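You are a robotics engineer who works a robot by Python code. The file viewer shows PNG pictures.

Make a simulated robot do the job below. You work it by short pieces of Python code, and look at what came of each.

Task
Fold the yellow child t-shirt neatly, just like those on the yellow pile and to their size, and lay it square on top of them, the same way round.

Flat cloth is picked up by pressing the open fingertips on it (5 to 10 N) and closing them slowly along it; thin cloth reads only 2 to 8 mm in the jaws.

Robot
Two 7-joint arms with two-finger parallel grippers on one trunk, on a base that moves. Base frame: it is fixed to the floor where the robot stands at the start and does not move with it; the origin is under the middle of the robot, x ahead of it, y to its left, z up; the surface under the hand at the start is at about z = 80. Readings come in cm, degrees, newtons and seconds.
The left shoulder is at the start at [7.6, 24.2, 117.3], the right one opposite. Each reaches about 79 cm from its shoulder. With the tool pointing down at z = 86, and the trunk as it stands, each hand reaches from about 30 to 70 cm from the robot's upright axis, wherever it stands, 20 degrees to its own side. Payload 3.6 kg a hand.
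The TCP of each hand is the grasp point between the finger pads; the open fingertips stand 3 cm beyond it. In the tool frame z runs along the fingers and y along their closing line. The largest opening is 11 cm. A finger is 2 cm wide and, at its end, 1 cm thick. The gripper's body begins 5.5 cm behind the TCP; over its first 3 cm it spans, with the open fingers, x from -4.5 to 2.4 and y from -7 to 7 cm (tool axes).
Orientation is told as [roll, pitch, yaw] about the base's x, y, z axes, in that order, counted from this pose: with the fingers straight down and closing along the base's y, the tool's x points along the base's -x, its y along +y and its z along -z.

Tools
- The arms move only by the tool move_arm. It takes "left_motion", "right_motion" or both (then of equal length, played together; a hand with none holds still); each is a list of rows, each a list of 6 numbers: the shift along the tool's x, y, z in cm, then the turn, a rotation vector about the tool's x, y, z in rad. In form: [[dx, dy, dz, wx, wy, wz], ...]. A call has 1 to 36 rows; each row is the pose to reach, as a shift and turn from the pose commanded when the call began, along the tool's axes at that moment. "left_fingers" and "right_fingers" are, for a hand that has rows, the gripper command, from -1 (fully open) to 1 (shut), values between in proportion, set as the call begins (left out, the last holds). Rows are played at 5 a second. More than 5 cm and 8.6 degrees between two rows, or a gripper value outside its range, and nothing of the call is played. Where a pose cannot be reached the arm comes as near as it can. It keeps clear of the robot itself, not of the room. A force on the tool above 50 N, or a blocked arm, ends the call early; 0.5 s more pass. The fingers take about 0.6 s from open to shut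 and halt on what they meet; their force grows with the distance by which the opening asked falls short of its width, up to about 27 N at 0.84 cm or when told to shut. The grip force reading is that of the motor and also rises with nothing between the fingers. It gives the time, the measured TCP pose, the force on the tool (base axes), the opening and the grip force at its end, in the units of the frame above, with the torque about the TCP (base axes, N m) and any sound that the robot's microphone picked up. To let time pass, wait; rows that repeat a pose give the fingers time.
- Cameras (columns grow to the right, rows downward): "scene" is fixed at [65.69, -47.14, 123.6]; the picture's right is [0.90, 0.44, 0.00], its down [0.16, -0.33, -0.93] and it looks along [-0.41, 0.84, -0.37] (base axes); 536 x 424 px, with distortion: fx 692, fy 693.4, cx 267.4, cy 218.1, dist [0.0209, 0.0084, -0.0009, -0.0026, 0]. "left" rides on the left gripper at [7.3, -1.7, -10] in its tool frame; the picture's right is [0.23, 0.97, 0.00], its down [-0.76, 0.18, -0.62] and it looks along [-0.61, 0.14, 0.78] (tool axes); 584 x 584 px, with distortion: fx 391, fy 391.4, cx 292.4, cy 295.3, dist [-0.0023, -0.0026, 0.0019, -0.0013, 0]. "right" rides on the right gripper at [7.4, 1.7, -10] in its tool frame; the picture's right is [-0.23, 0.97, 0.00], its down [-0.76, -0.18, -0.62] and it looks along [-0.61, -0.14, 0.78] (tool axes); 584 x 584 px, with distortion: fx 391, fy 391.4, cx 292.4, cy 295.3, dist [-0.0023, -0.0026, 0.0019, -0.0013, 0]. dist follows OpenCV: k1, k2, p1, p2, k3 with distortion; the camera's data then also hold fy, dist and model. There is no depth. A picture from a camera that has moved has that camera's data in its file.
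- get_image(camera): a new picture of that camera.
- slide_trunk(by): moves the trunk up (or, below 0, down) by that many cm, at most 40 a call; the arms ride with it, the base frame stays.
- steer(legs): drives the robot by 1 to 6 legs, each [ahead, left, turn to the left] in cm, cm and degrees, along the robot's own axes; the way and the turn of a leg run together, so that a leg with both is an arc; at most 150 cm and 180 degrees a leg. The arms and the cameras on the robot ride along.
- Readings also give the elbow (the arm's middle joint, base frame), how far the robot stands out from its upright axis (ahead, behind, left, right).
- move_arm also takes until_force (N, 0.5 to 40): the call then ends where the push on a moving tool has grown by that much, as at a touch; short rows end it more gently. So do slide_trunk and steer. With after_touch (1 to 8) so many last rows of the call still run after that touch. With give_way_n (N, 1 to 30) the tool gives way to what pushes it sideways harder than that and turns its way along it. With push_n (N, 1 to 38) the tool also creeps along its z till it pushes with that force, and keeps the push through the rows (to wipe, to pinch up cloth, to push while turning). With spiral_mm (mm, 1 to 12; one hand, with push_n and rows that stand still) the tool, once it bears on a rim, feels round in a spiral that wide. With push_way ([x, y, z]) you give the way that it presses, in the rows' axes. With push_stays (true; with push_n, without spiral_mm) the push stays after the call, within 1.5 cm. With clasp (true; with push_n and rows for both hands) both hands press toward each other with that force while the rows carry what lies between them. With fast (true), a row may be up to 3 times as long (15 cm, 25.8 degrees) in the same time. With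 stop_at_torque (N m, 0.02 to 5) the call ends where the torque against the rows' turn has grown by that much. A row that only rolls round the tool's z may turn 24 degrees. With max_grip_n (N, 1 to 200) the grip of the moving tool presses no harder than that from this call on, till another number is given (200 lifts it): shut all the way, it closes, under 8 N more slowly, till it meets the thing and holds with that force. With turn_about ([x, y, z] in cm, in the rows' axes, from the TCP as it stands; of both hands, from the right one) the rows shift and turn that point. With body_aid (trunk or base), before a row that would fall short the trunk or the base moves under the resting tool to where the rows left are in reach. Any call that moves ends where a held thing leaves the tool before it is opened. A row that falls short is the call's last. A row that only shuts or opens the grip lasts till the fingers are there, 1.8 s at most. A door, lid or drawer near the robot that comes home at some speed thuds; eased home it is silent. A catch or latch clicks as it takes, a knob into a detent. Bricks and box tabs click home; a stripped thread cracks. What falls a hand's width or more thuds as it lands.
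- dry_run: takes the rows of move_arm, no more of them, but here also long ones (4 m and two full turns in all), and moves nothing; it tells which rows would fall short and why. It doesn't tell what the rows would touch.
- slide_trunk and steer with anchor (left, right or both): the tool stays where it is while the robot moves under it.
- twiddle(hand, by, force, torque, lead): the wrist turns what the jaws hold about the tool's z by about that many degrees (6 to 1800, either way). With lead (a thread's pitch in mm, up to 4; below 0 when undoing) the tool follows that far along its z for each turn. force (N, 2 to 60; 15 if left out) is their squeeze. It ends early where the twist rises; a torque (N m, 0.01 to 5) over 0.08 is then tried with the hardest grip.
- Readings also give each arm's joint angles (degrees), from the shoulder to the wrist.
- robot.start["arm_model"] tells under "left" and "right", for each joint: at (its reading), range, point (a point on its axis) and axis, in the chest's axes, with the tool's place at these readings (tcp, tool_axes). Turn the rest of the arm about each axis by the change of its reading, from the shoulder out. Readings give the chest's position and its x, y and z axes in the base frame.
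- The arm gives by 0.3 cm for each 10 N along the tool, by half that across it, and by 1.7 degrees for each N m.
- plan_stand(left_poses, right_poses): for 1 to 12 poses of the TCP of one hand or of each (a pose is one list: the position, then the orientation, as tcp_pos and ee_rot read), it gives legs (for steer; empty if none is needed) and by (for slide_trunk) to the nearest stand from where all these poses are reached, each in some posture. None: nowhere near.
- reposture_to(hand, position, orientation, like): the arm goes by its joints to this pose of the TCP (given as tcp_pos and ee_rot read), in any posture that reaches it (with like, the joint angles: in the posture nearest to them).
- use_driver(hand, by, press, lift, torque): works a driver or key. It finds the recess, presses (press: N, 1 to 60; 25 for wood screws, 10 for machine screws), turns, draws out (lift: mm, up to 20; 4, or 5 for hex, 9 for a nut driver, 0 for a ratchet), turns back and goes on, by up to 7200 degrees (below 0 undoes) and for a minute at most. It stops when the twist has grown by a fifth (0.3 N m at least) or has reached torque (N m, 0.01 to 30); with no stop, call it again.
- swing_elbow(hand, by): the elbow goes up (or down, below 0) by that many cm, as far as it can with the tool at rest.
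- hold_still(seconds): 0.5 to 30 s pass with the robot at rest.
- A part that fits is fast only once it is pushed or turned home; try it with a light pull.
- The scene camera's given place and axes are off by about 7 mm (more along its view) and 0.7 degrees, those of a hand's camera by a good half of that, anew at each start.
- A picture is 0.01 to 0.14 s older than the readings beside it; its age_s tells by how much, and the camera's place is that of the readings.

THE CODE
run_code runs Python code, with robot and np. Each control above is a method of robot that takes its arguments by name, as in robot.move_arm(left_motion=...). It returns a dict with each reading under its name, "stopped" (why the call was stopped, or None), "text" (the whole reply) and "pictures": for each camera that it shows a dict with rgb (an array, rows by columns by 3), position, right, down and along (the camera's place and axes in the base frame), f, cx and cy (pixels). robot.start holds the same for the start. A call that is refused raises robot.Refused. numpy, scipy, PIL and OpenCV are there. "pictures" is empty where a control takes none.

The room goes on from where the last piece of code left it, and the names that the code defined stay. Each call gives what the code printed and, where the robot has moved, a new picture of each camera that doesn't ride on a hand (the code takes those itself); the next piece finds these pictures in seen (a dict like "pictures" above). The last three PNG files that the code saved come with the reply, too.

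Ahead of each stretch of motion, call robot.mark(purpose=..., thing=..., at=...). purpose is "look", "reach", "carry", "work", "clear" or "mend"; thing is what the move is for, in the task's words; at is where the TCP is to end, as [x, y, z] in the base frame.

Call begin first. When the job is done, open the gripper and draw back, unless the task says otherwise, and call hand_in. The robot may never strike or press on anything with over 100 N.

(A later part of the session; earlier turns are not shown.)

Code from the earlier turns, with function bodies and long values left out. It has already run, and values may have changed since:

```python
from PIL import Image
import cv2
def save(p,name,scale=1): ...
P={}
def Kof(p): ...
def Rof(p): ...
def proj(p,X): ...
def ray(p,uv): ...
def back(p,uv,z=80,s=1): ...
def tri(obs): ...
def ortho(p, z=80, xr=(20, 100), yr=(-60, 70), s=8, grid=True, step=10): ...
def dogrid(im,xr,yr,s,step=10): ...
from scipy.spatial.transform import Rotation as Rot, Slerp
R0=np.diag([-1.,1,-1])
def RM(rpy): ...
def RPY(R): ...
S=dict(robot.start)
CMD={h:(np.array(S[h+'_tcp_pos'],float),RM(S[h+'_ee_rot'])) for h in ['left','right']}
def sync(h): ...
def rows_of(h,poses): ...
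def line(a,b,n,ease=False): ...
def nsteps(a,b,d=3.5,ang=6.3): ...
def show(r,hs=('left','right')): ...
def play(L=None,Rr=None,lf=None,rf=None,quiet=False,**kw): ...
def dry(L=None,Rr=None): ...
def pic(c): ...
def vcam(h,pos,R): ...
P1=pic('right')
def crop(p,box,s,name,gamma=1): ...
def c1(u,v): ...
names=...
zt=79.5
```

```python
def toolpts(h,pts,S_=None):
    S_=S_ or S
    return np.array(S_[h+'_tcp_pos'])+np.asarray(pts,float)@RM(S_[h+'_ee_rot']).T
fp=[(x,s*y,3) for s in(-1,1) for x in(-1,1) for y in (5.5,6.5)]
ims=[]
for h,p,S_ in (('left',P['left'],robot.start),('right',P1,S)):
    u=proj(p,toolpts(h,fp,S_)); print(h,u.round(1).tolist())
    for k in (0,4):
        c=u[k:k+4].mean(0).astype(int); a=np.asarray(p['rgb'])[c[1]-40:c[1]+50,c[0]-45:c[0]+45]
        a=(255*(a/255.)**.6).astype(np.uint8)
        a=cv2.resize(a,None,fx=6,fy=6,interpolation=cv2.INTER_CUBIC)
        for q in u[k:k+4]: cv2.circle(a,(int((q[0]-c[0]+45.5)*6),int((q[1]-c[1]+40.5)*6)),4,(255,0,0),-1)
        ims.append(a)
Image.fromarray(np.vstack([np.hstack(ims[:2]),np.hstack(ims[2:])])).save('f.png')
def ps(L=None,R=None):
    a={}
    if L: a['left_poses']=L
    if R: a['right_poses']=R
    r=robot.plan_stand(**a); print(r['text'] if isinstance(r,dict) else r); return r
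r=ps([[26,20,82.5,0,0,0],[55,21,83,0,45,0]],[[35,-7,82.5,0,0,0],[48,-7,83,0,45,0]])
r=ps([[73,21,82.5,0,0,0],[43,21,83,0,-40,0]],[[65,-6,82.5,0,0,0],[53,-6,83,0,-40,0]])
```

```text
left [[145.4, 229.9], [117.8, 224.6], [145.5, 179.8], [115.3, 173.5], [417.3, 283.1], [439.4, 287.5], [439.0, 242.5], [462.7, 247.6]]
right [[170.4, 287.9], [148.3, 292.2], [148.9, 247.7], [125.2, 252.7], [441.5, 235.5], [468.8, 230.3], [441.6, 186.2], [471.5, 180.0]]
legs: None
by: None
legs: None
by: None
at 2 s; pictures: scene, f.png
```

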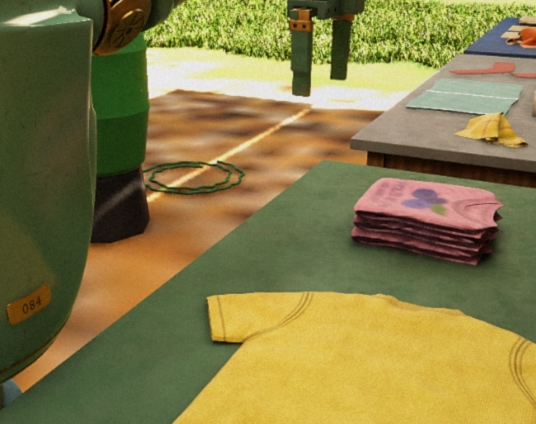

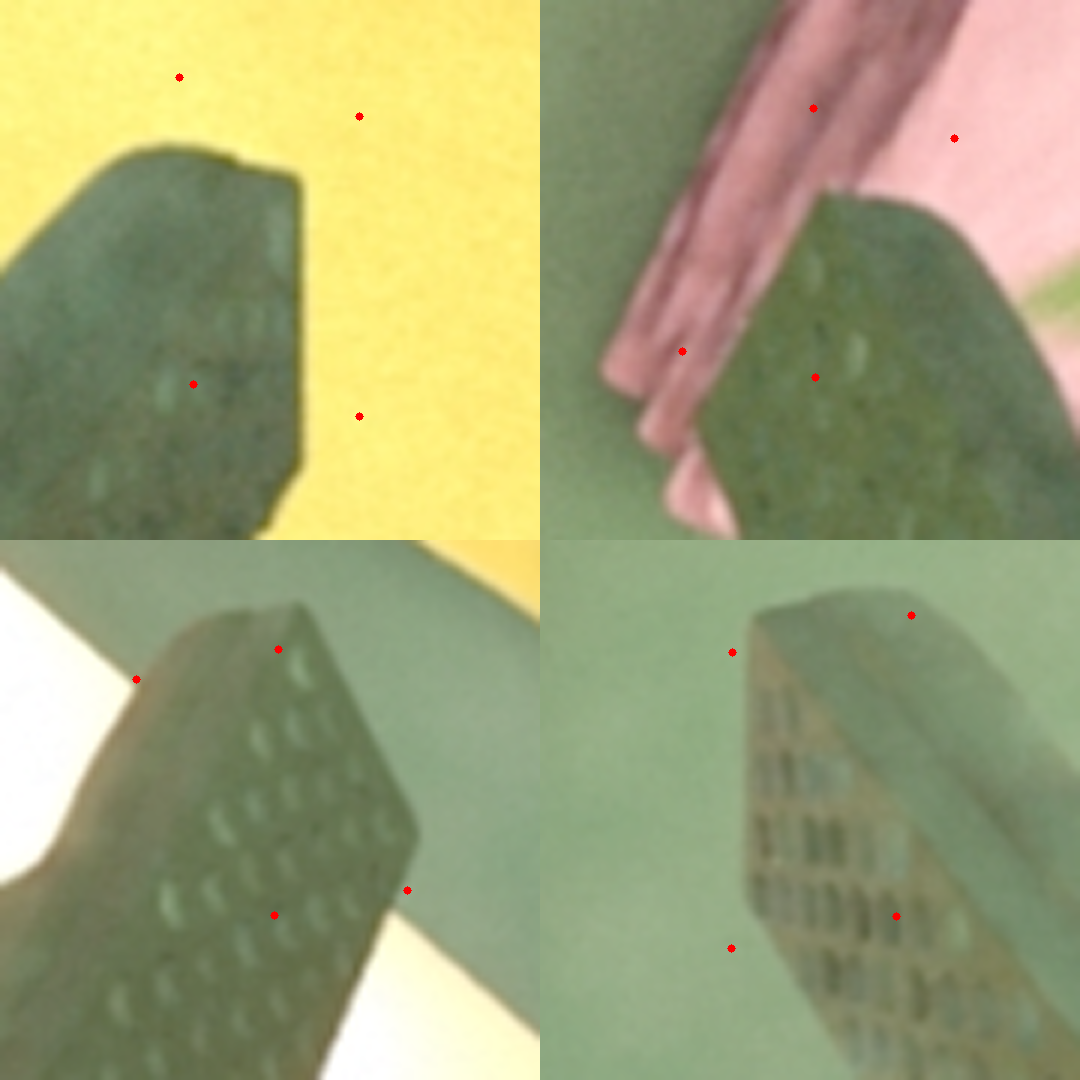

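```python
from scipy.optimize import least_squares
# ---- camera corrections (in the camera's own axes): 3 shift + 3 turn
def corr(p,e):
    q=dict(p);Rc=Rof(p)
    q['position']=np.asarray(p['position'])+e[:3]@Rc
    Rn=Rot.from_rotvec(np.radians(e[3:])).as_matrix()@Rc
    q['right'],q['down'],q['along']=Rn
    return q
sc=lambda uv,s:(np.array(uv,float)+.5)/s-.5
fobs=[]
for h,p,S_,dl in (('left',P['left'],robot.start,[(-9.5,8.2),(-9.5,10),(2.5,11.5),(2.2,13.6)]),('right',P1,dict(S),[(2.2,-9.2),(3.7,-8.2),(2.5,-8.5),(3,-6.7)])):
    X=toolpts(h,[(-1,-5.5,3),(1,-5.5,3),(-1,5.5,3),(1,5.5,3)],S_)
    fobs.append((h,p,X,proj(p,X)+np.array(dl)))
OBS={'colN':[('left',P['left'],sc((519,318),1.7)),('scene',P['scene'],sc((762,589),2))],
'colF':[('left',P['left'],sc((487,457),1.7)),('scene',P['scene'],sc((918,620),2))],
'armN':[('left',P['left'],sc((193,30),1.7)),('scene',P['scene'],sc((485,686),2))],
'shN':[('left',P['left'],sc((482,152),1.7)),('scene',P['scene'],sc((617,584),2))],
'armF':[('left',P['left'],sc((230,533),1.7)),('right',P['right'],sc((950,392),1.7))]}
FREE={'pcL':[('right',P['right'],sc((124,454),1.7)),('right',P1,sc((682,422),1.8))],'pcR':[('right',P['right'],sc((27,507),1.7)),('right',P1,sc((570,519),1.8))]}
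def fit(zprior=(79.7,0.5)):
    cams=['left','right','scene'];k1=list(OBS);k2=list(FREE)
    x0=np.r_[np.zeros(18),zprior[0],np.concatenate([back(OBS[k][0][1],OBS[k][0][2],79.6)[:2] for k in k1]),np.concatenate([tri([(p,uv,1) for c,p,uv in FREE[k]])[0] for k in k2])]
    def res(x):
        E={c:x[6*i:6*i+6] for i,c in enumerate(cams)};r=[E['left']/.3,E['right']/.3,E['scene']/.55,[(x[18]-zprior[0])/zprior[1]]]
        for h,p,X,u in fobs: r.append((proj(corr(p,E[h]),X)-u).ravel()/1.5)
        for i,k in enumerate(k1):
            X=np.r_[x[19+2*i:21+2*i],x[18]]
            for c,p,uv in OBS[k]: r.append((proj(corr(p,E[c]),X)[0]-uv)/2)
        o=19+2*len(k1)
        for i,k in enumerate(k2):
            for c,p,uv in FREE[k]: r.append((proj(corr(p,E[c]),x[o+3*i:o+3*i+3])[0]-uv)/2)
        return np.concatenate(r)
    s=least_squares(res,x0);x=s.x
    print('cost',s.cost,'z',x[18]);E={c:x[6*i:6*i+6] for i,c in enumerate(cams)};print({c:e.round(2).tolist() for c,e in E.items()})
    print({k:x[19+2*i:21+2*i].round(1).tolist() for i,k in enumerate(k1)},x[19+2*len(k1):].round(1))
    return E,x[18]
E,zt=fit()
for n,uv in dict(colN=(519,318),colF=(487,457),armN=(193,30),armF=(230,533),shN=(482,152),shF=(420,535),slF1=(322,625),slF2=(213,567),sideN=(10,2),sideF=(160,523)).items(): print(n,back(corr(P['left'],E['left']),uv,zt,1.7).round(1))
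for n,uv in dict(hemF=(582,465),hemN=(473,2),sideF=(775,427),armF=(950,392)).items(): print('R',n,back(corr(P['right'],E['right']),uv,zt,1.7).round(1))
for n,uv in dict(sl1=(413,595),sl2=(426,683),side=(346,846)).items(): print('S',n,back(corr(P['scene'],E['scene']),uv,zt,2).round(1))
# ---- arm model
AM=robot.start['arm_model']
def fk(h,q,full=False):
    m=AM[h];Rr=np.eye(3);t=np.zeros(3);ax=[];pt=[]
    for i in range(7):
        a=np.array(m['axis'][i]);p=np.array(m['point'][i])
        ax.append(Rr@a);pt.append(Rr@p+t)
        Ri=Rot.from_rotvec(a/np.linalg.norm(a)*np.radians(q[i]-m['at'][i])).as_matrix()
        t=t+Rr@(p-Ri@p);Rr=Rr@Ri
    pos=Rr@np.array(m['tcp'])+t;Rt=Rr@np.array(m['tool_axes']).T
    return (pos,Rt,np.array(ax),np.array(pt)) if full else (pos,Rt)
def chest(S_=None):
    S_=S_ or S; return np.array(S_['chest position']),np.array(S_['chest axes']).T
cp,cR=chest()
for h in ['left','right']:
    pos,Rt=fk(h,S[h+'_joint angles']);print(h,cp+cR@pos,RPY(cR@Rt),S[h+'_tcp_pos'],S[h+'_ee_rot'])
print(S['chest position'],S['chest axes'],S['stands out'])
```

```text
cost 10.951534439326409 z 79.27772453311259
{'left': [0.16, -0.42, 0.54, -0.24, 0.15, 0.17], 'right': [-0.17, 0.27, -0.07, 0.2, -0.23, 0.11], 'scene': [0.26, 0.01, -0.12, -0.0, -0.39, 0.35]}
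{'colN': [43.4, 36.1], 'colF': [54.1, 36.4], 'armN': [32.4, 16.2], 'shN': [34.4, 31.7], 'armF': [66.3, 17.7]} [ 57.1 -39.6  82.   59.7 -49.2  82.2]
colN [43.3 36.1 79.3]
colF [54.3 36.5 79.3]
armN [32.4 16.2 79.3]
armF [66.4 17.9 79.3]
shN [34.4 31.6 79.3]
shF [63.  32.9 79.3]
slF1 [75.8 26.1 79.3]
slF2 [70.6 16.5 79.3]
sideN [33.3  7.5 79.3]
sideF [66.6 12.5 79.3]
R hemF [66.9 -8.5 79.3]
R hemN [37.8 -9.8 79.3]
R sideF [66.5  5.7 79.3]
R armF [66.1 17.5 79.3]
S sl1 [22.6 24.3 79.3]
S sl2 [29.  15.  79.3]
S side [33.1  0.1 79.3]
left [ 34.33648683  32.38339651 111.04088334] [0.15778005 0.3052606  0.53207888] [34.36, 32.4, 110.97] [0.2, 0.4, 0.5]
right [ 39.91538347 -39.99787777 110.02436854] [  0.28207287   0.09970961 -19.73746648] [39.95, -39.99, 109.96] [0.3, 0.1, -19.8]
[5.72, 0.0, 117.64] [[0.9875, 0.0, -0.1575], [-0.0001, 1.0, -0.0002], [0.1575, 0.0002, 0.9875]] [45.0, 27.0, 61.0, 61.0]
at 2 s; pictures: none, as the robot has not moved
```

```python
import time
th=np.radians(2.2);O=np.array([50.25,-9.25]);U=np.array([np.cos(th),np.sin(th)]);V=np.array([-np.sin(th),np.cos(th)])
def W(u,v,z=82.4): return np.r_[O+u*U+v*V,z]
for x in (66,68,70,72,74):
    print('far sleeve',x); ps([[x,21,82.4,0,0,-118]])
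for x in (62,65):
    print('far hem',x); ps(None,[[x,-6,82.4,0,0,92]])
print('near sleeve'); ps([[27,21,82.4,0,0,-58]])
print('near hem'); ps(None,[[36,-7,82.4,0,0,92]])
for pt in (15,25,35):
    print('near end',pt); ps([[52,21,83]+list(RPY(RM([0,pt,0])@R0@RM([0,0,-110])))],[[45,-7,83]+list(RPY(RM([0,pt,0])@R0@RM([0,0,92])))])
for uv in [(95,200),(88,270),(60,335),(92,40)]:
    d=ray(P['scene'],uv);o=P['scene']['position']
    print([ (o+d*(y-o[1])/d[1]).round(1).tolist() for y in (-8,0,8)])
```

```text
far sleeve 66
legs: [[7.5, 0.0, 0.0], [0.0, 0.0, -15.0]]
by: 0.0
far sleeve 68
legs: [[7.5, 0.0, 0.0], [0.0, 0.0, -15.0]]
by: 0.0
far sleeve 70
legs: [[7.5, 0.0, 0.0], [0.0, 0.0, -15.0]]
by: 0.0
far sleeve 72
legs: [[7.5, 0.0, 0.0], [0.0, 0.0, -15.0]]
by: 0.0
far sleeve 74
legs: [[7.5, 0.0, 0.0], [0.0, 0.0, -15.0]]
by: 0.0
far hem 62
legs: [[7.5, 0.0, 0.0], [0.0, 0.0, 15.0]]
by: 0.0
far hem 65
legs: [[7.5, 7.5, 0.0], [0.0, 0.0, 15.0]]
by: 0.0
near sleeve
legs: []
by: 0.0
near hem
legs: []
by: 0.0
near end 15
legs: []
by: -10.0
near end 25
legs: [[7.5, 0.0, 0.0]]
by: 0.0
near end 35
legs: []
by: -20.0
[[31.8, -8.0, 105.4], [24.9, 0.0, 101.6], [18.0, 8.0, 97.9]]
[[30.4, -8.0, 99.1], [23.2, 0.0, 94.1], [16.0, 8.0, 89.1]]
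[[26.5, -8.0, 92.1], [18.5, 0.0, 85.6], [10.5, 8.0, 79.2]]
[[33.0, -8.0, 117.4], [26.3, 0.0, 116.1], [19.6, 8.0, 114.8]]
at 2 s; pictures: scene
```

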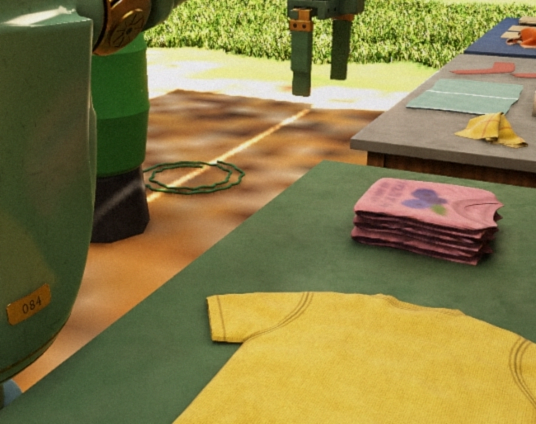

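```python
for x in (76,79,82,86,92,100):
    print('far',x); ps([[x,21,82.4,0,0,-118]])
print('both'); ps([[71.5,21.5,82.4,0,0,-118]],[[63.5,-6,82.4,0,0,92]])
print('both'); ps([[71.5,21.5,82.4,0,0,-118],[46,21,83,0,0,-60]],[[63.5,-6,82.4,0,0,92],[54,-6,83,0,0,92]])
Ps=pic('scene'); crop(Ps,(0,230,170,424),5,'c0.png',0.6)
dry(L=[(np.array([55,24,100.]),RM([0,0,-90])),(np.array([71.5,21.5,82.4]),RM([0,0,-118]))])
dry(L=[(np.array([55,24,100.]),RM([0,0,-90])),(np.array([68,21.5,82.4]),RM([0,0,-118]))])
```

```text
far 76
legs: [[7.5, 0.0, 0.0], [0.0, 0.0, -15.0]]
by: 0.0
far 79
legs: [[0.0, 7.5, 0.0], [0.0, 0.0, -60.0]]
by: 0.0
far 82
legs: None
by: None
far 86
legs: None
by: None
far 92
legs: None
by: None
far 100
legs: None
by: None
both
legs: []
by: -20.0
both
legs: []
by: -20.0
left hand would fall short: row 2 (row 2: the arm is stretched; short by 6.7 cm and 8.0 degrees; the last pose is in reach with the trunk moved by -20.0 cm; with body_aid the robot looks for a place from which the rows are in reach)
left hand would fall short: row 2 (row 2: the arm is stretched; short by 2.8 cm and 3.0 degrees; the last pose is in reach with the trunk moved by -15.0 cm; with body_aid the robot looks for a place from which the rows are in reach)
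at 2 s; pictures: scene, c0.png
```

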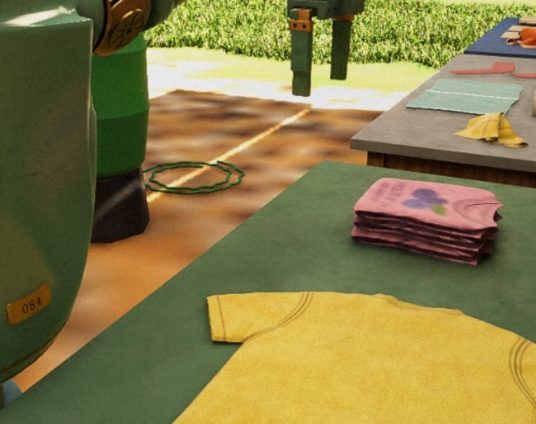

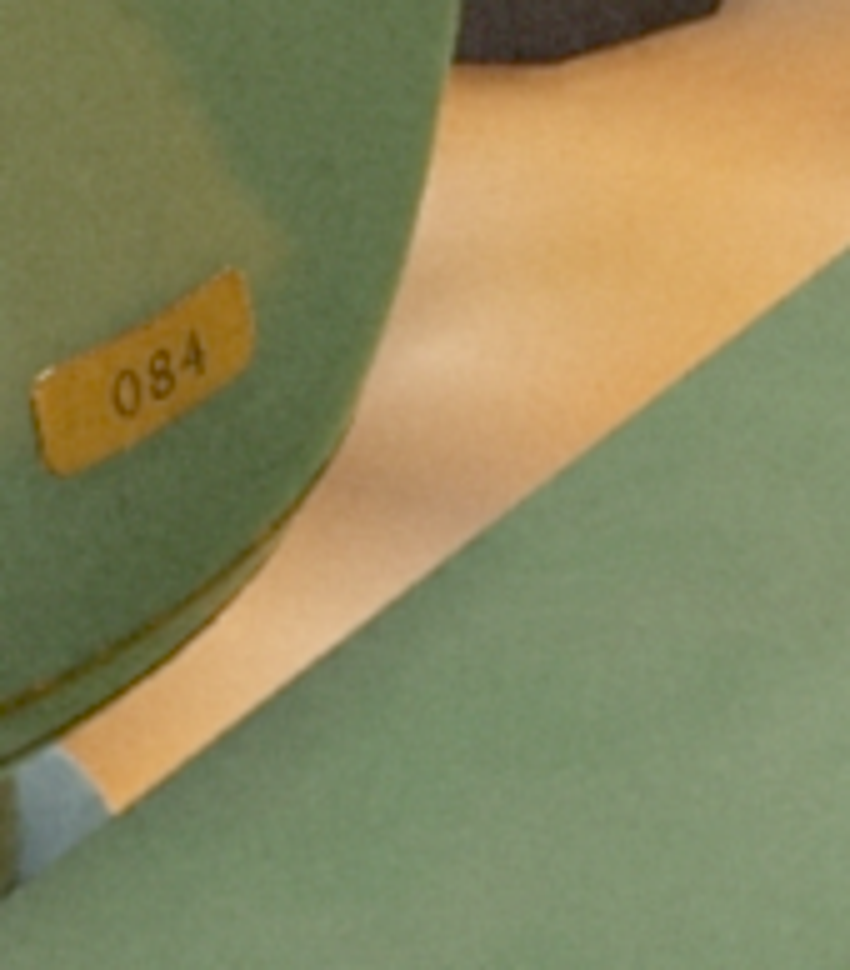

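```python
def ik(h,pos,Rt,q0,ch=None,it=60,null=0.0):
    cp,cR=ch or chest(); pt=cR.T@(np.asarray(pos)-cp); Rg=cR.T@Rt
    rg=np.array(AM[h]['range']); q=np.array(q0,float); mid=rg.mean(1); half=(rg[:,1]-rg[:,0])/2
    for k in range(it):
        p,Rr,ax,pts=fk(h,q,True)
        e=np.r_[(pt-p)/30,Rot.from_matrix(Rg@Rr.T).as_rotvec()]
        J=np.vstack([np.cross(ax,p-pts).T/30,ax.T])
        Jp=J.T@np.linalg.inv(J@J.T+1e-4*np.eye(6))
        dq=Jp@e
        if null and k<it-8:
            s=(q-mid)/half; dq+=(np.eye(7)-Jp@J)@(-null*s**7)
        n=np.abs(dq).max()
        if n>.3: dq*=.3/n
        q=np.clip(q+np.degrees(dq),rg[:,0],rg[:,1])
        if np.linalg.norm(e)<1e-3 and (not null or k>=it-8): break
    p,Rr,ax,pts=fk(h,q,True)
    err=np.linalg.norm(pt-p)+30*Rot.from_matrix(Rg@Rr.T).magnitude()
    return q,err,np.minimum(q-rg[:,0],rg[:,1]-q).min(),cp+cR@pts[3]
def sols(h,pos,Rt,ch=None,n=14):
    rg=np.array(AM[h]['range']);rs=np.random.RandomState(0);out=[]
    for i in range(n):
        q0=rg[:,0]+rs.rand(7)*(rg[:,1]-rg[:,0]);q0[:4]=[110,60,-100,90]+rs.randn(4)*15
        q,err,m,el=ik(h,pos,Rt,q0,ch,50,0.3)
        if err<0.2 and not any(np.abs(q-o[0]).max()<25 for o in out): out.append((q,m,el))
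    for q,m,el in out: print('    ',q.round(),'margin',round(m),'elbow',el.round())
    return out
def RT(yaw,tilt=0,axis=None):
    axis=np.r_[V,0] if axis is None else np.asarray(axis,float)
    return Rot.from_rotvec(axis*np.radians(tilt)).as_matrix()@RM([0,0,yaw])
for h,pos,yaw,tl in [('right',(36,-7,82.4),92,0),('right',(36,-7,82.4),-88,0),('right',(45,-7,83),92,25),('right',(45,-7,83),-88,25),('left',(27,21,82.4),-58,0),('left',(51,21,83),-118,20),('left',(51,21,83),-118,30)]:
    print(h,pos,yaw,tl); sols(h,pos,RT(yaw,tl))
```

```text
right (36, -7, 82.4) 92 0
     [  79.   26. -100.  116. -145.   98.  151.] margin 19 elbow [ 35. -35. 107.]
     [  79.   26. -101.  116.   95.  -97.   31.] margin 28 elbow [ 35. -35. 107.]
right (36, -7, 82.4) -88 0
     [  93.   22. -116.  116. -131.   80.  -16.] margin 28 elbow [ 37. -33. 113.]
     [  70.   27.  -91.  116.   96. -108. -148.] margin 24 elbow [ 33. -36. 103.]
     [ 37.  17. -54. 116. 149. 156. -93.] margin 8 elbow [ 23. -31.  91.]
right (45, -7, 83) 92 25
     [  86.   14. -103.   74. -108.  102.  113.] margin 37 elbow [ 38. -29. 110.]
     [  78.   15.  -90.   74.  131. -114.    4.] margin 33 elbow [ 36. -30. 106.]
right (45, -7, 83) -88 25
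     [  87.   14. -105.   74. -106.  101.  -66.] margin 37 elbow [ 38. -29. 110.]
     [  63.   12.  -64.   74.  126. -141. -161.] margin 11 elbow [ 33. -28. 100.]
     [  96.   11. -120.   74.  145.  -88.  167.] margin 5 elbow [ 39. -27. 114.]
left (27, 21, 82.4) -58 0
     [ 101.   48. -136.  142. -148.   75. -156.] margin 2 elbow [ 30.  46. 116.]
     [ 67.  58. -98. 142.  82. -99.  60.] margin 2 elbow [ 23.  49. 107.]
left (51, 21, 83) -118 20
     [  89.   29. -106.   70. -108.  100.   70.] margin 41 elbow [ 36.  37. 112.]
     [ 55.  18. -37.  70. 154. 163.  17.] margin 1 elbow [31. 32. 98.]
     [  79.   30.  -87.   70.  126. -113.  -41.] margin 38 elbow [ 34.  37. 108.]
left (51, 21, 83) -118 30
     [  88.   23. -107.   55. -106.  112.   56.] margin 40 elbow [ 37.  34. 111.]
     [  78.   24.  -85.   55.  137. -127.  -41.] margin 27 elbow [ 36.  34. 107.]
at 2 s; pictures: none, as the robot has not moved
```

```python
robot.mark(purpose='reach',thing='yellow child t-shirt, near hem corner',at=[35.8,-7.8,82.4])
q,err,m,el=ik('right',(35.8,-7.8,98),RT(92),[95,30,-110,120,110,-100,30],null=.3);print(q.round(),err,m,el)
try:
    r=robot.reposture_to(hand='right',position=[35.8,-7.8,98],orientation=[0,0,92],like=[float(x) for x in q]);S.update(r);sync('right');show(r)
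    p=pic('right');PR2=p;save(p,'r.png',1.6)
    Image.fromarray(ortho(corr(p,E['right']),zt,(15,60),(-20,30),18,step=5)).save('o.png')
except robot.Refused as e: print('refused',e)
```

```text
[ 106.   29.  -98.  126.  123. -100.   36.] 6.902482717244932e-08 18.15328894497715 [ 36.2760221  -36.55538715 120.37712321]
t 7.7 stopped None
  left [34.36, 32.4, 110.98] [0.2, 0.4, 0.5] F [0.0, -0.3, 0.2] w 11.0 g 0.1 elb [15.3, 53.51, 125.2] q [152.8, 74.2, -121.8, 129.9, 154.8, -120.7, 95.1]
  right [35.84, -7.8, 97.97] [-0.1, 0.0, 92.2] F [0.2, -0.1, 0.2] w 11.0 g 0.2 elb [36.19, -36.49, 120.62] q [106.4, 28.5, -98.2, 125.9, 122.9, -99.2, 35.0]
at 8 s; pictures: scene, r.png, o.png
```

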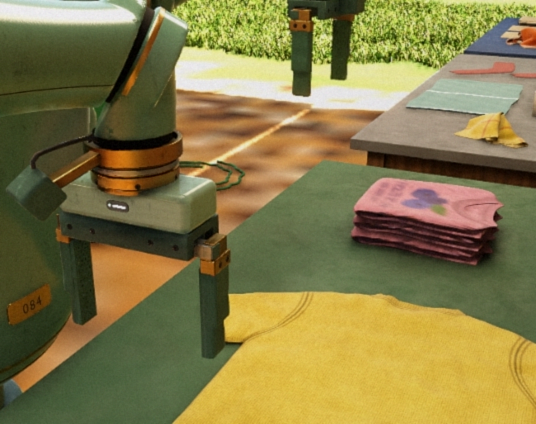

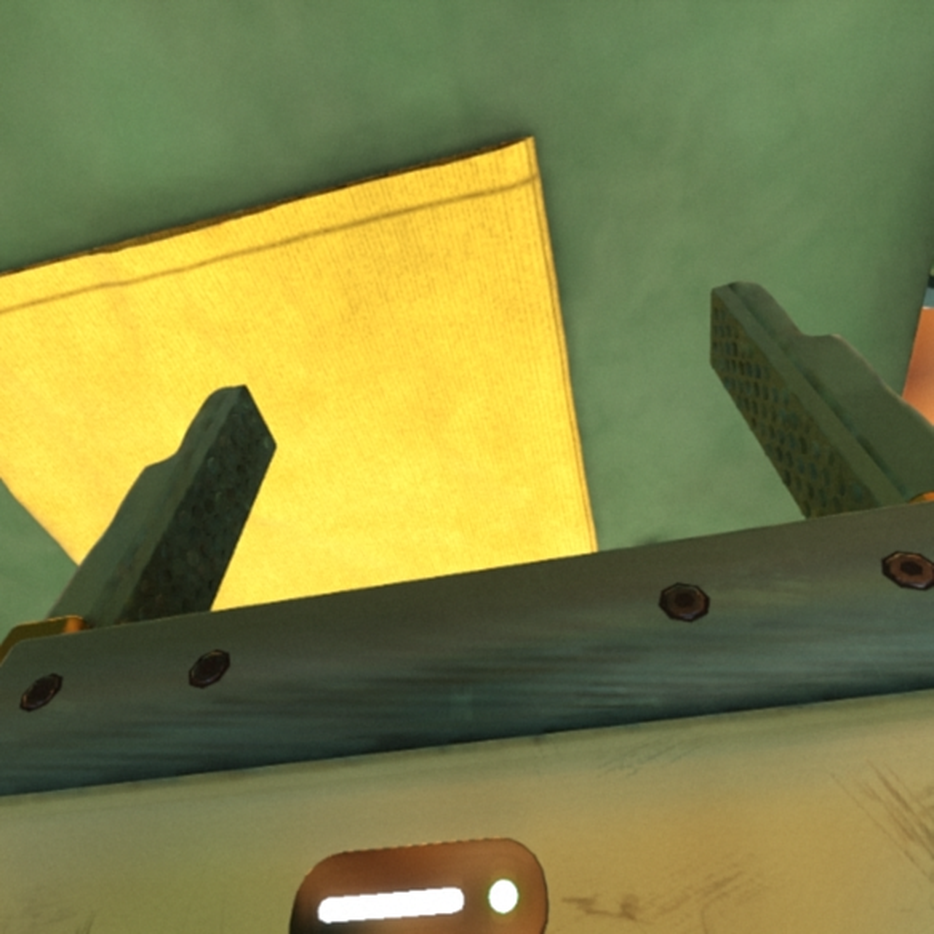

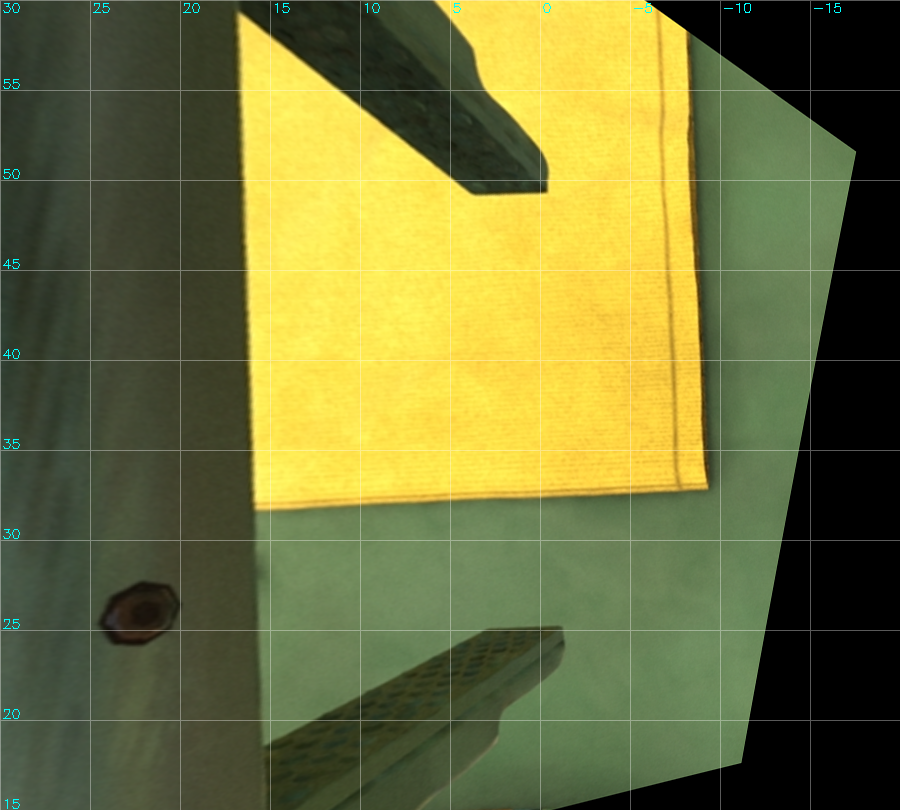

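```python
def fw(w): return float(1-2*w/11)
def pair(a,b,n=None,ease=True,d=3.5):
    n=n or max(nsteps(CMD['left'],a,d),nsteps(CMD['right'],b,d))
    return line(CMD['left'],a,n,ease),line(CMD['right'],b,n,ease)
robot.mark(purpose='reach',thing='yellow child t-shirt, near cuff and hem corner',at=[27.8,21,82.4])
L,Rr=pair((np.array([27.8,21,89.]),RT(-55.5)),(np.array([35.3,-7.7,86.]),RT(92.2)))
r=dry(L+[(np.array([27.8,21,82.2]),RT(-55.5))],Rr+[(np.array([35.3,-7.7,82.2]),RT(92.2))])
if 'every row' in r['text'] and 'short' not in r['text']:
    play(L,Rr,fw(3.6),fw(3.6))
    PL3=pic('left');PR3=pic('right')
    Image.fromarray(np.hstack([PL3['rgb'],PR3['rgb']])).save('h.png')
    Image.fromarray(np.hstack([ortho(corr(PL3,E['left']),zt,(15,45),(5,35),20,step=5),ortho(corr(PR3,E['right']),zt,(20,50),(-20,10),20,step=5)])).save('o.png')
```

```text
left hand would fall short: row 5, 6, 7, 8, 9, 10 (row 5: joint 4 at its end (1 is at the shoulder); short by 3.1 cm and 7.0 degrees; another posture of the arm reaches the last pose; with body_aid the robot looks for a place from which the rows are in reach)
at 8 s; pictures: scene
```

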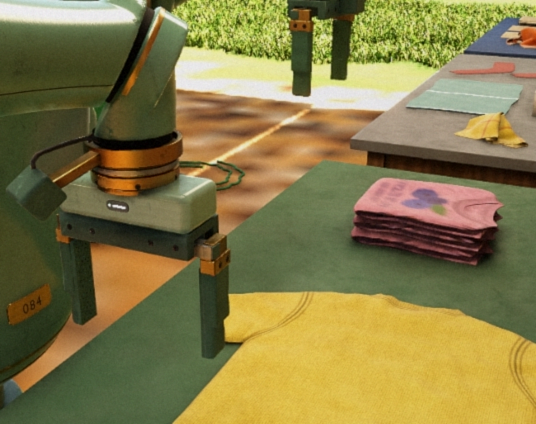

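```python
def bez(a,ctrl,b,n,ease=True):
    pts=[np.asarray(a[0],float)]+[np.asarray(c,float) for c in ctrl]+[np.asarray(b[0],float)]
    def B(t):
        q=list(pts)
        while len(q)>1: q=[q[i]*(1-t)+q[i+1]*t for i in range(len(q)-1)]
        return q[0]
    ts=np.linspace(0,1,200);Pp=np.array([B(t) for t in ts]);s=np.r_[0,np.cumsum(np.linalg.norm(np.diff(Pp,axis=0),axis=1))];s/=max(s[-1],1e-9)
    sl=Slerp([0,1],Rot.from_matrix([a[1],b[1]]));out=[]
    for i in range(1,n+1):
        t=i/n
        if ease: t=0.5*t+0.5*(1-np.cos(np.pi*t))/2
        out.append((B(np.interp(t,s,ts)),sl(min(t,1)).as_matrix()))
    return out
def ok(L=None,Rr=None):
    r=dry(L,Rr); return 'every row' in r['text'] and 'short' not in r['text']
def cp_(c): return corr(pic(c),E[c])
L=bez(CMD['left'],[(36,25,96)],(np.array([30.2,21.5,86.5]),RT(-55.5)),10)
Rr=line(CMD['right'],(np.array([35.3,-7.7,86.]),RT(92.2)),10,True)
if ok(L+[(np.array([27.8,21,83.3]),RT(-55.5)),(np.array([27.8,21,82.2]),RT(-55.5))],Rr+[(np.array([35.3,-7.7,82.2]),RT(92.2))]*2):
    play(L,Rr,fw(3.6),fw(3.6))
    PL3=pic('left');PR3=pic('right')
    Image.fromarray(np.hstack([PL3['rgb'],PR3['rgb']])).save('h.png')
    Image.fromarray(np.hstack([ortho(corr(PL3,E['left']),zt,(15,45),(5,35),20,step=5),ortho(corr(PR3,E['right']),zt,(20,50),(-20,10),20,step=5)])).save('o.png')
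```

```text
every row is in reach
t 10.1 stopped None
  left [30.1, 21.54, 86.48] [0.2, 0.0, -55.8] F [0.0, 0.0, 0.3] w 3.58 g 0.0 elb [27.5, 48.4, 116.0] q [99.6, 55.2, -121.2, 141.4, 89.6, -84.6, 59.0]
  right [35.22, -7.72, 86.04] [0.0, -0.1, 92.2] F [-0.2, -0.1, 0.4] w 3.6 g 0.1 elb [36.2, -35.9, 111.89] q [89.9, 27.1, -105.4, 121.9, 100.2, -93.1, 33.4]
at 10 s; pictures: scene, h.png, o.png
```

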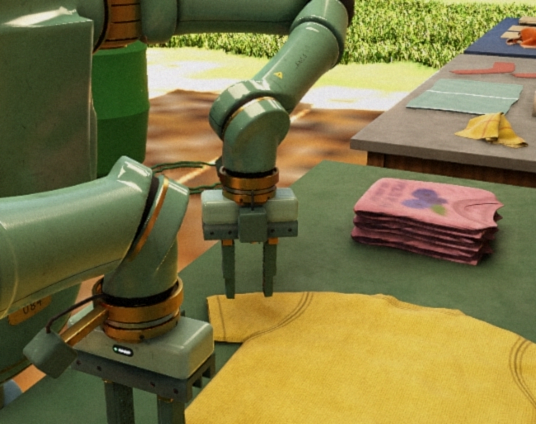

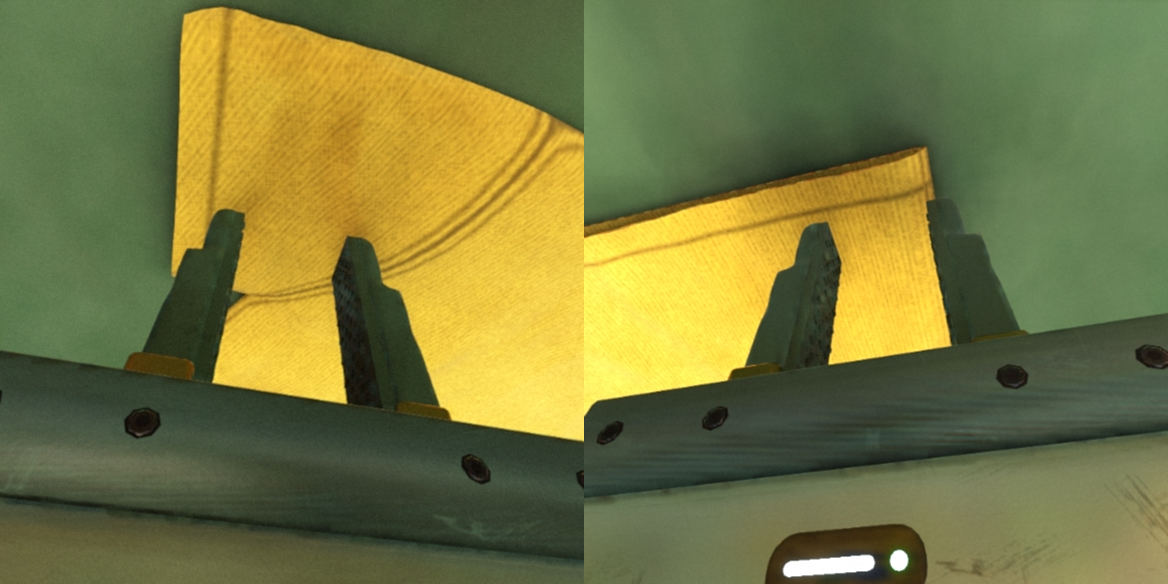

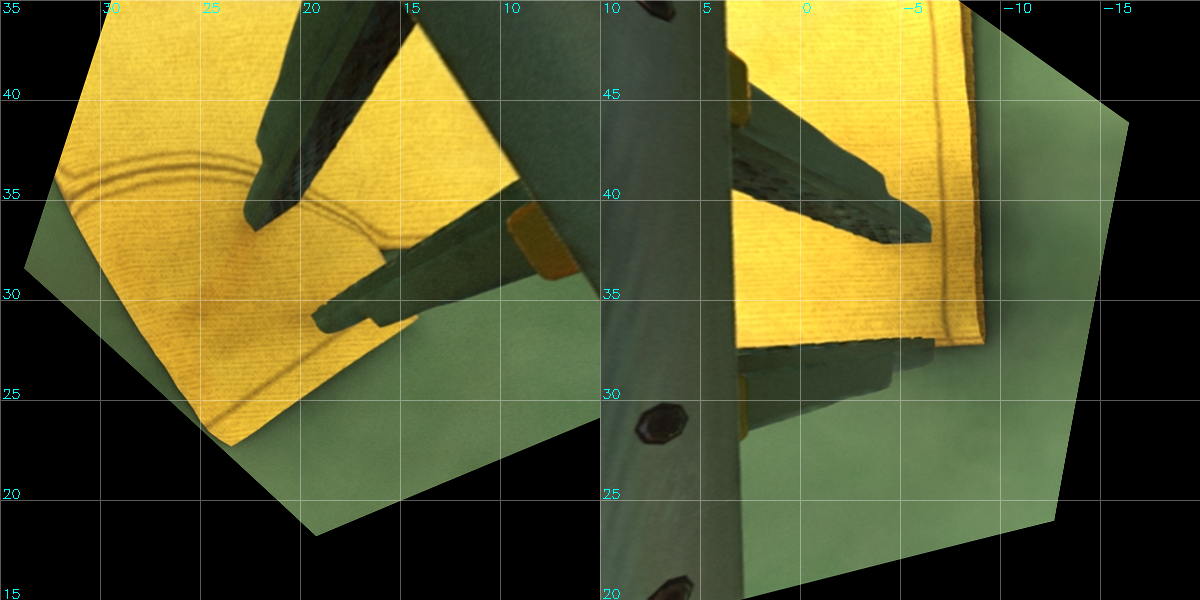

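```python
gL=np.array([27.85,20.5,83.2]);gR=np.array([35.3,-7.5,83.2])
L=bez(CMD['left'],[(28.2,20.7,84.6)],(gL,RT(-55.3)),4);Rr=line(CMD['right'],(gR,RT(92.2)),4,True)
play(L,Rr)
r=play([CMD['left']]*6,[CMD['right']]*6,push_n=7)
print(r['text'])
def hands(name='h.png'):
    a=pic('left');b=pic('right');Image.fromarray(np.hstack([a['rgb'],b['rgb']])).save(name);return corr(a,E['left']),corr(b,E['right'])
A,B=hands()
```

```text
t 11.4 stopped None
  left [27.84, 20.49, 83.22] [-0.1, 0.1, -55.3] F [0.2, 0.1, 0.5] w 3.58 g 0.1 elb [28.5, 47.21, 113.3] q [92.6, 51.9, -123.0, 141.3, 80.6, -83.9, 65.4]
  right [35.25, -7.51, 83.23] [0.0, -0.1, 92.2] F [0.0, 0.3, 0.5] w 3.6 g 0.1 elb [35.9, -35.49, 109.88] q [86.1, 26.3, -106.6, 119.0, 95.6, -91.5, 32.0]
t 12.7 stopped None
  left [27.85, 20.51, 83.02] [-0.1, 0.1, -55.4] F [0.0, 0.5, 7.2] w 3.58 g 0.1 elb [28.51, 47.21, 113.2] q [92.2, 51.9, -123.1, 141.0, 80.2, -83.7, 65.1]
  right [35.25, -7.47, 83.06] [-0.2, -0.1, 92.2] F [-0.9, -0.7, 6.9] w 3.59 g 0.0 elb [35.9, -35.42, 109.8] q [85.8, 26.1, -106.7, 118.8, 95.1, -91.4, 32.1]
time_s: 12.7
left_tcp_pos: [27.85, 20.51, 83.02]
left_ee_rot: [-0.1, 0.1, -55.4]
left_wrist_force: [0.0, 0.5, 7.2]
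left_mean force: [0.36, 0.37, 5.28]
left_torque: [0.05, 0.02, 0.0]
left_width: 3.58
left_grasp_force: 0.1
left_joint angles: [92.2, 51.9, -123.1, 141.0, 80.2, -83.7, 65.1]
left_elbow: [28.51, 47.21, 113.2]
right_tcp_pos: [35.25, -7.47, 83.06]
right_ee_rot: [-0.2, -0.1, 92.2]
right_wrist_force: [-0.9, -0.7, 6.9]
right_mean force: [-0.47, -0.48, 5.56]
right_torque: [-0.06, -0.11, 0.0]
right_width: 3.59
right_grasp_force: 0.0
right_joint angles: [85.8, 26.1, -106.7, 118.8, 95.1, -91.4, 32.1]
right_elbow: [35.9, -35.42, 109.8]
left joints allow a turn about the tool's z of: [240.0, -100.0]
right joints allow a turn about the tool's z of: [140.0, -200.0]
trunk travel left (down, up): [-28.9, 47.4]
robot x, y, heading: [0.03, -0.01, 0.2]
stands out: [43.0, 27.0, 54.0, 42.0]
chest position: [5.64, -0.01, 117.58]
chest axes: [[0.9876, 0.0001, -0.1572], [-0.0001, 1.0, 0.0001], [0.1572, -0.0001, 0.9876]]
at 13 s; pictures: scene, h.png
```

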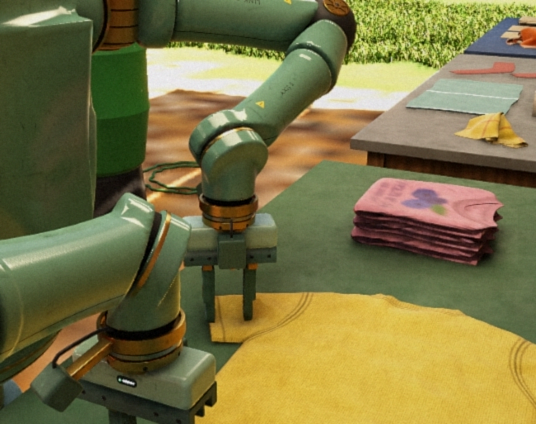

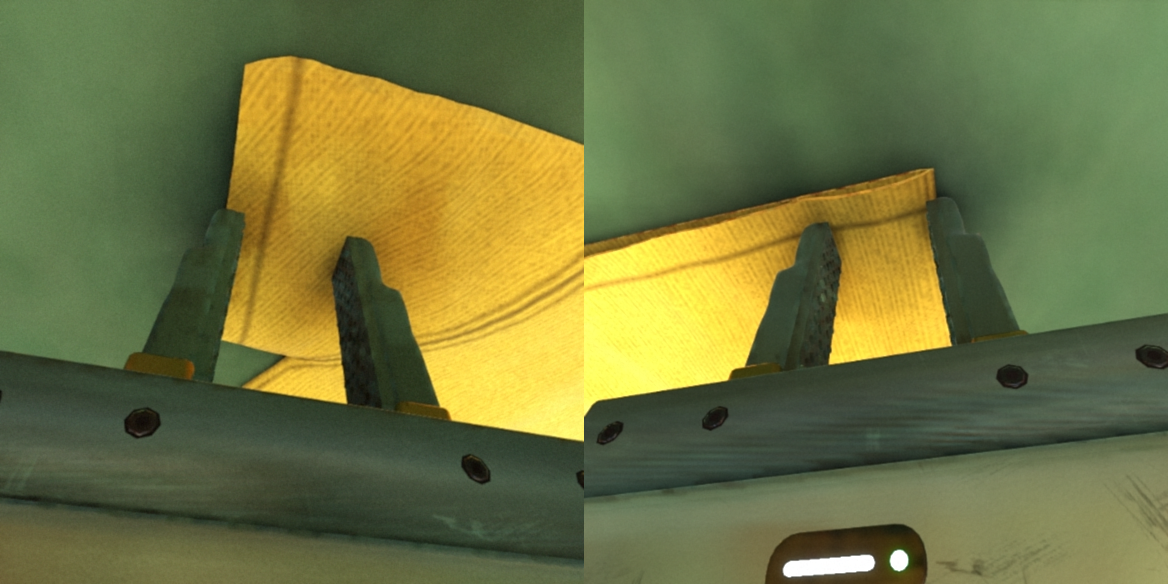

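```python
robot.mark(purpose='work',thing='yellow child t-shirt, pinch near side',at=[27.85,20.5,83])
Sc0=pic('scene');A0,B0=A,B
r=play([CMD['left']]*7,[CMD['right']]*7,1,1,push_n=7,max_grip_n=7.5)
A,B=hands();Sc1=pic('scene');save(Sc1,'s.png',2)
```

```text
t 16.5 stopped None
  left [27.85, 20.49, 83.03] [-0.2, -0.1, -55.4] F [-0.8, 0.2, 6.9] w 0.52 g 4.8 elb [28.41, 47.3, 113.2] q [92.1, 52.1, -123.0, 141.1, 80.0, -83.5, 64.9]
  right [35.32, -7.45, 83.09] [-0.2, 0.0, 92.0] F [0.8, -0.2, 6.4] w 0.51 g 8.3 elb [36.0, -35.3, 109.81] q [85.9, 26.0, -106.8, 118.7, 95.3, -91.5, 32.2]
at 17 s; pictures: scene, h.png, s.png
```

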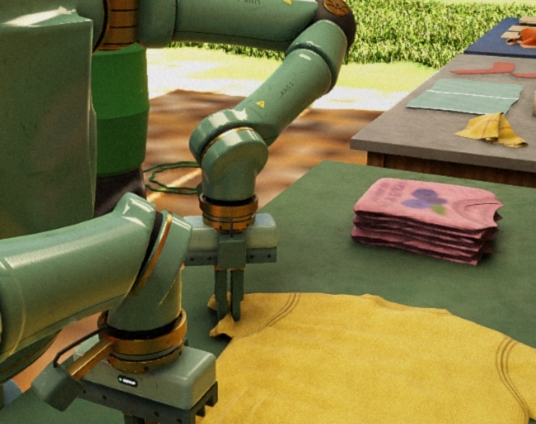

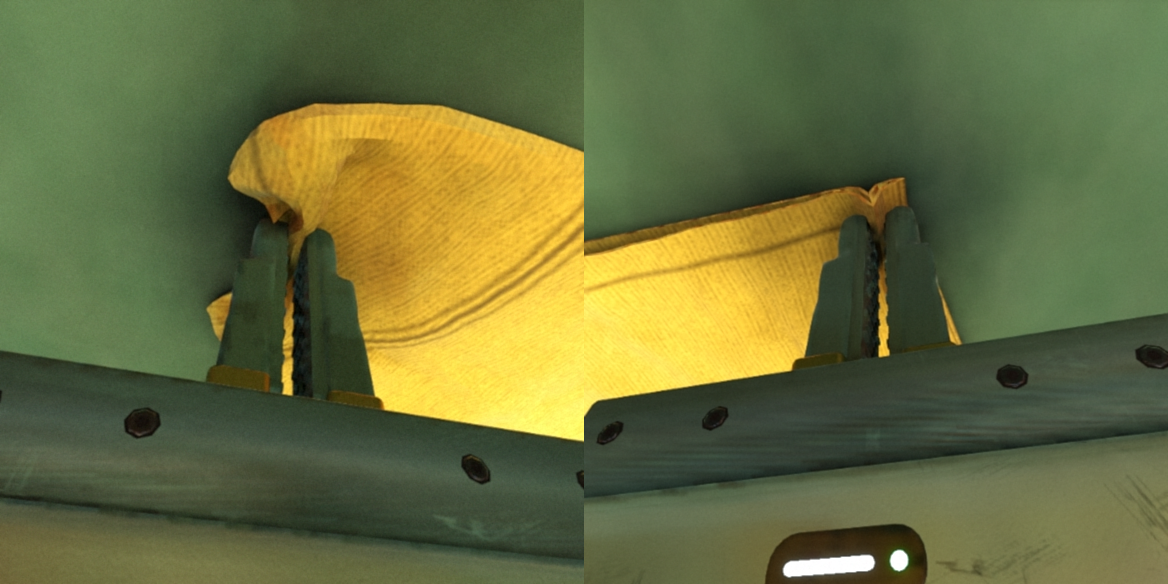

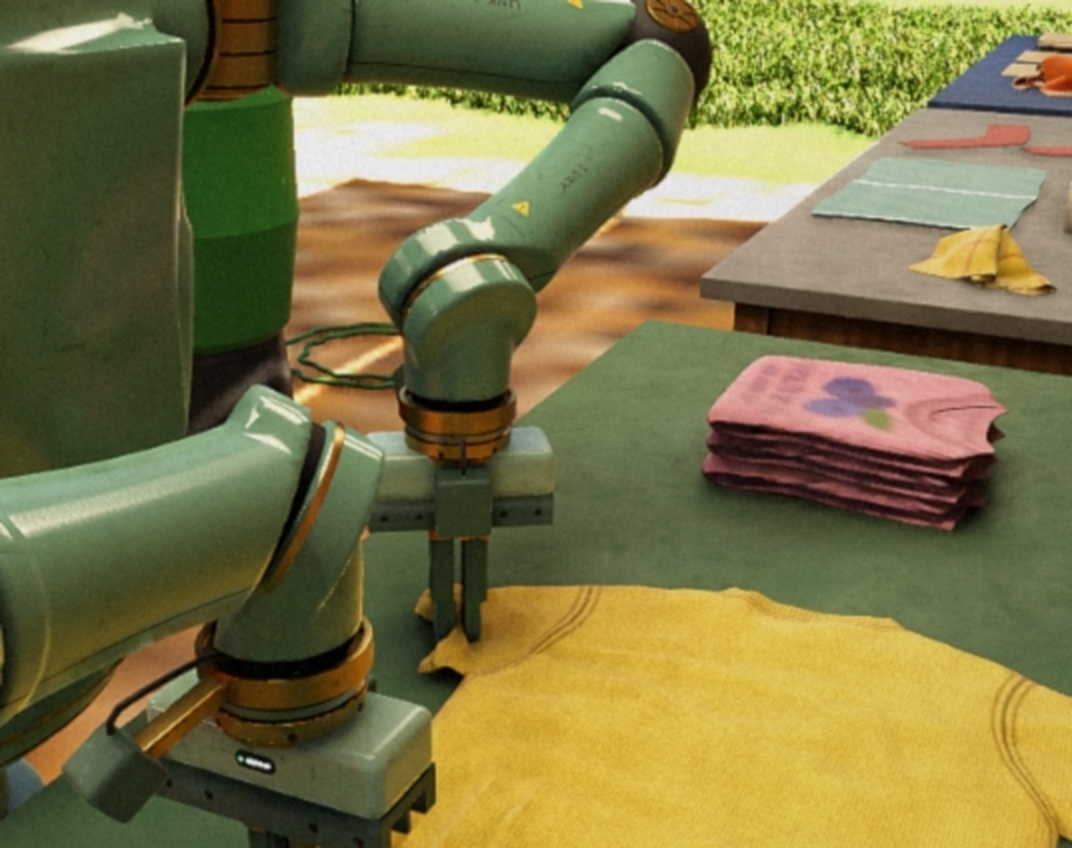

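```python
OBS['sl2']=[('left',PL3,np.array([172.,276])),('scene',P['scene'],sc((426,683),2))]
OBS['shN'].append(('left',PL3,np.array([552.,115])))
OBS['hemN']=[('right',PR2,sc((534,137),1.6)),('right',PR3,np.array([927.-584,147]))]
E,zt=fit((80.2,0.15))
Q={}
for n,uv in dict(colN=(519,318),colF=(487,457),armN=(193,30),armF=(230,533),shN=(482,152),shF=(420,535),slF1=(322,625),slF2=(213,567)).items(): Q[n]=back(corr(P['left'],E['left']),uv,zt,1.7)
Q['hemF']=back(corr(P['right'],E['right']),(582,465),zt,1.7);Q['hemN']=back(corr(PR3,E['right']),(343,147),zt)
Q['sl1']=back(corr(PL3,E['left']),(183,13),zt);Q['sl2']=back(corr(PL3,E['left']),(172,276),zt)
O=(Q['hemF']+Q['hemN'])[:2]/2
print('O',O)
for k,v in Q.items(): print(k,v[:2].round(1),'uv',np.round([(v[:2]-O)@U,(v[:2]-O)@V],1))
P1c=corr(P1,E['right'])
for z in (82.5,83.2):
    PQ={k:back(P1c,c1(*v),z) for k,v in names.items()}
    d=lambda a,b:np.linalg.norm(PQ[a]-PQ[b]).round(1)
    print(z,{k:v[:2].round(1).tolist() for k,v in PQ.items()})
    print('w bottom',d('botL','botR'),'w sh',d('shL','shR'),'wmid',d('midL','midR'),'len',d('botL','shL'),d('botR','shR'),'collar',d('colL','colR'),'len to collar tips',np.linalg.norm((PQ['colL']+PQ['colR'])/2-PQ['botmid']))
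for a,b in (((762,589),(735,590)),((918,620),(892,619)),((617,584),(592,586)),((485,686),(463,677))):
    print(back(corr(Sc1,E['scene']),b,zt,2)-back(corr(Sc1,E['scene']),a,zt,2))
```

```text
cost 15.242333259357856 z 80.02331753505811
{'left': [0.25, -0.39, 0.51, -0.35, 0.46, 0.22], 'right': [-0.21, 0.28, -0.08, 0.18, -0.39, 0.11], 'scene': [0.23, -0.16, 0.0, -0.26, -0.23, 0.39]}
{'colN': [43.0, 35.8], 'colF': [53.7, 36.2], 'armN': [32.2, 16.3], 'shN': [34.2, 31.4], 'armF': [65.8, 17.5], 'sl2': [28.9, 14.6], 'hemN': [32.8, -9.5]} [ 57.1 -39.5  82.   59.8 -49.1  82.1]
O [49.56634916 -8.90672728]
colN [43.  35.8] uv [-4.9 45. ]
colF [53.8 36.2] uv [ 5.9 44.9]
armN [32.3 16.3] uv [-16.3  25.9]
armF [65.7 17.9] uv [17.1 26.2]
shN [34.3 31.5] uv [-13.7  40.9]
shF [62.3 32.7] uv [14.3 41.1]
slF1 [74.9 25.9] uv [26.6 33.8]
slF2 [69.8 16.5] uv [21.2 24.6]
hemF [66.3 -8.4] uv [16.8 -0.1]
hemN [32.8 -9.4] uv [-16.8   0.1]
sl1 [22.7 23.6] uv [-25.6  33.5]
sl2 [28.9 14.6] uv [-19.7  24.3]
82.5 {'botL': [35.5, -42.3], 'botR': [40.2, -59.1], 'shR': [58.7, -53.9], 'shL': [53.4, -36.5], 'colL': [56.9, -39.6], 'colR': [59.6, -49.0], 'botmid': [36.9, -50.2], 'low_botL': [36.1, -40.8], 'low_shL': [53.5, -36.1], 'midL': [43.7, -39.9], 'midR': [49.1, -56.9]}
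w bottom 17.4 w sh 18.1 wmid 17.9 len 18.8 19.1 collar 9.8 len to collar tips 22.1371506740787
83.2 {'botL': [35.5, -42.2], 'botR': [40.1, -58.7], 'shR': [58.2, -53.6], 'shL': [53.1, -36.5], 'colL': [56.5, -39.5], 'colR': [59.1, -48.8], 'botmid': [36.9, -49.9], 'low_botL': [36.1, -40.7], 'low_shL': [53.1, -36.1], 'midL': [43.5, -39.8], 'midR': [48.8, -56.6]}
w bottom 17.1 w sh 17.8 wmid 17.6 len 18.5 18.8 collar 9.6 len to collar tips 21.725744731550638
[-1.60058238 -0.9730451   0.        ]
[-1.55086135 -0.63456284  0.        ]
[-1.41150072 -1.04373137  0.        ]
[-1.66143006  0.30834344  0.        ]
at 17 s; pictures: none, as the robot has not moved
```

```python
def tip(h): return CMD[h][0]+3*CMD[h][1][:,2]
def fromtip(t,R): return (np.asarray(t)-3*R[:,2],R)
def arc(t0,t1,hgt,yaw0,yaw1,tilt0,tilt1,n,axis=None,pw=1.4):
    out=[];t0=np.asarray(t0,float);t1=np.asarray(t1,float)
    for i in range(1,n+1):
        s=i/n; s=0.55*s+0.45*(1-np.cos(np.pi*s))/2; a=np.pi*s
        f=(1-np.cos(a))/2
        t=t0+(t1-t0)*f+np.array([0,0,hgt*np.sin(a)**pw if a<np.pi-1e-6 else 0])
        g=0.5*s+0.5*f
        out.append(fromtip(t,RT(yaw0+(yaw1-yaw0)*g,tilt0+(tilt1-tilt0)*g,axis)))
    return out
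tL=tip('left');tR=tip('right');print(tL,tR)
eL=np.r_[tL[:2]+20.1*U,81.5];eR=np.r_[tR[:2]+6.5*U,81.4]
L=arc(tL,eL,9.3,-55.4,-120.3,0,24,18);Rr=arc(tR,eR,3.4,92,92.2,0,24,18,pw=1.0)
robot.mark(purpose='work',thing='yellow child t-shirt, fold near side in',at=[float(x) for x in L[-1][0]])
if ok(L,Rr):
    play(L,Rr,1,1,max_grip_n=200)
    A,B=hands();save(pic('scene'),'s.png',2)
```

```text
[27.84435336 20.47974366 80.03002285] [35.33046558 -7.44963453 80.09001828]
every row is in reach
t 20.5 stopped None
  left [49.13, 21.35, 84.06] [-20.5, -12.6, -118.0] F [0.0, 0.1, 0.4] w 0.47 g 3.0 elb [35.1, 38.1, 111.59] q [88.7, 31.5, -103.0, 73.2, 136.7, -105.6, -47.0]
  right [43.0, -7.24, 83.82] [24.2, 0.0, 92.1] F [0.1, 0.1, 0.3] w 0.39 g 26.9 elb [37.31, -31.11, 109.91] q [86.1, 18.0, -101.1, 82.2, 133.0, -102.3, 2.5]
at 21 s; pictures: scene, h.png, s.png
```

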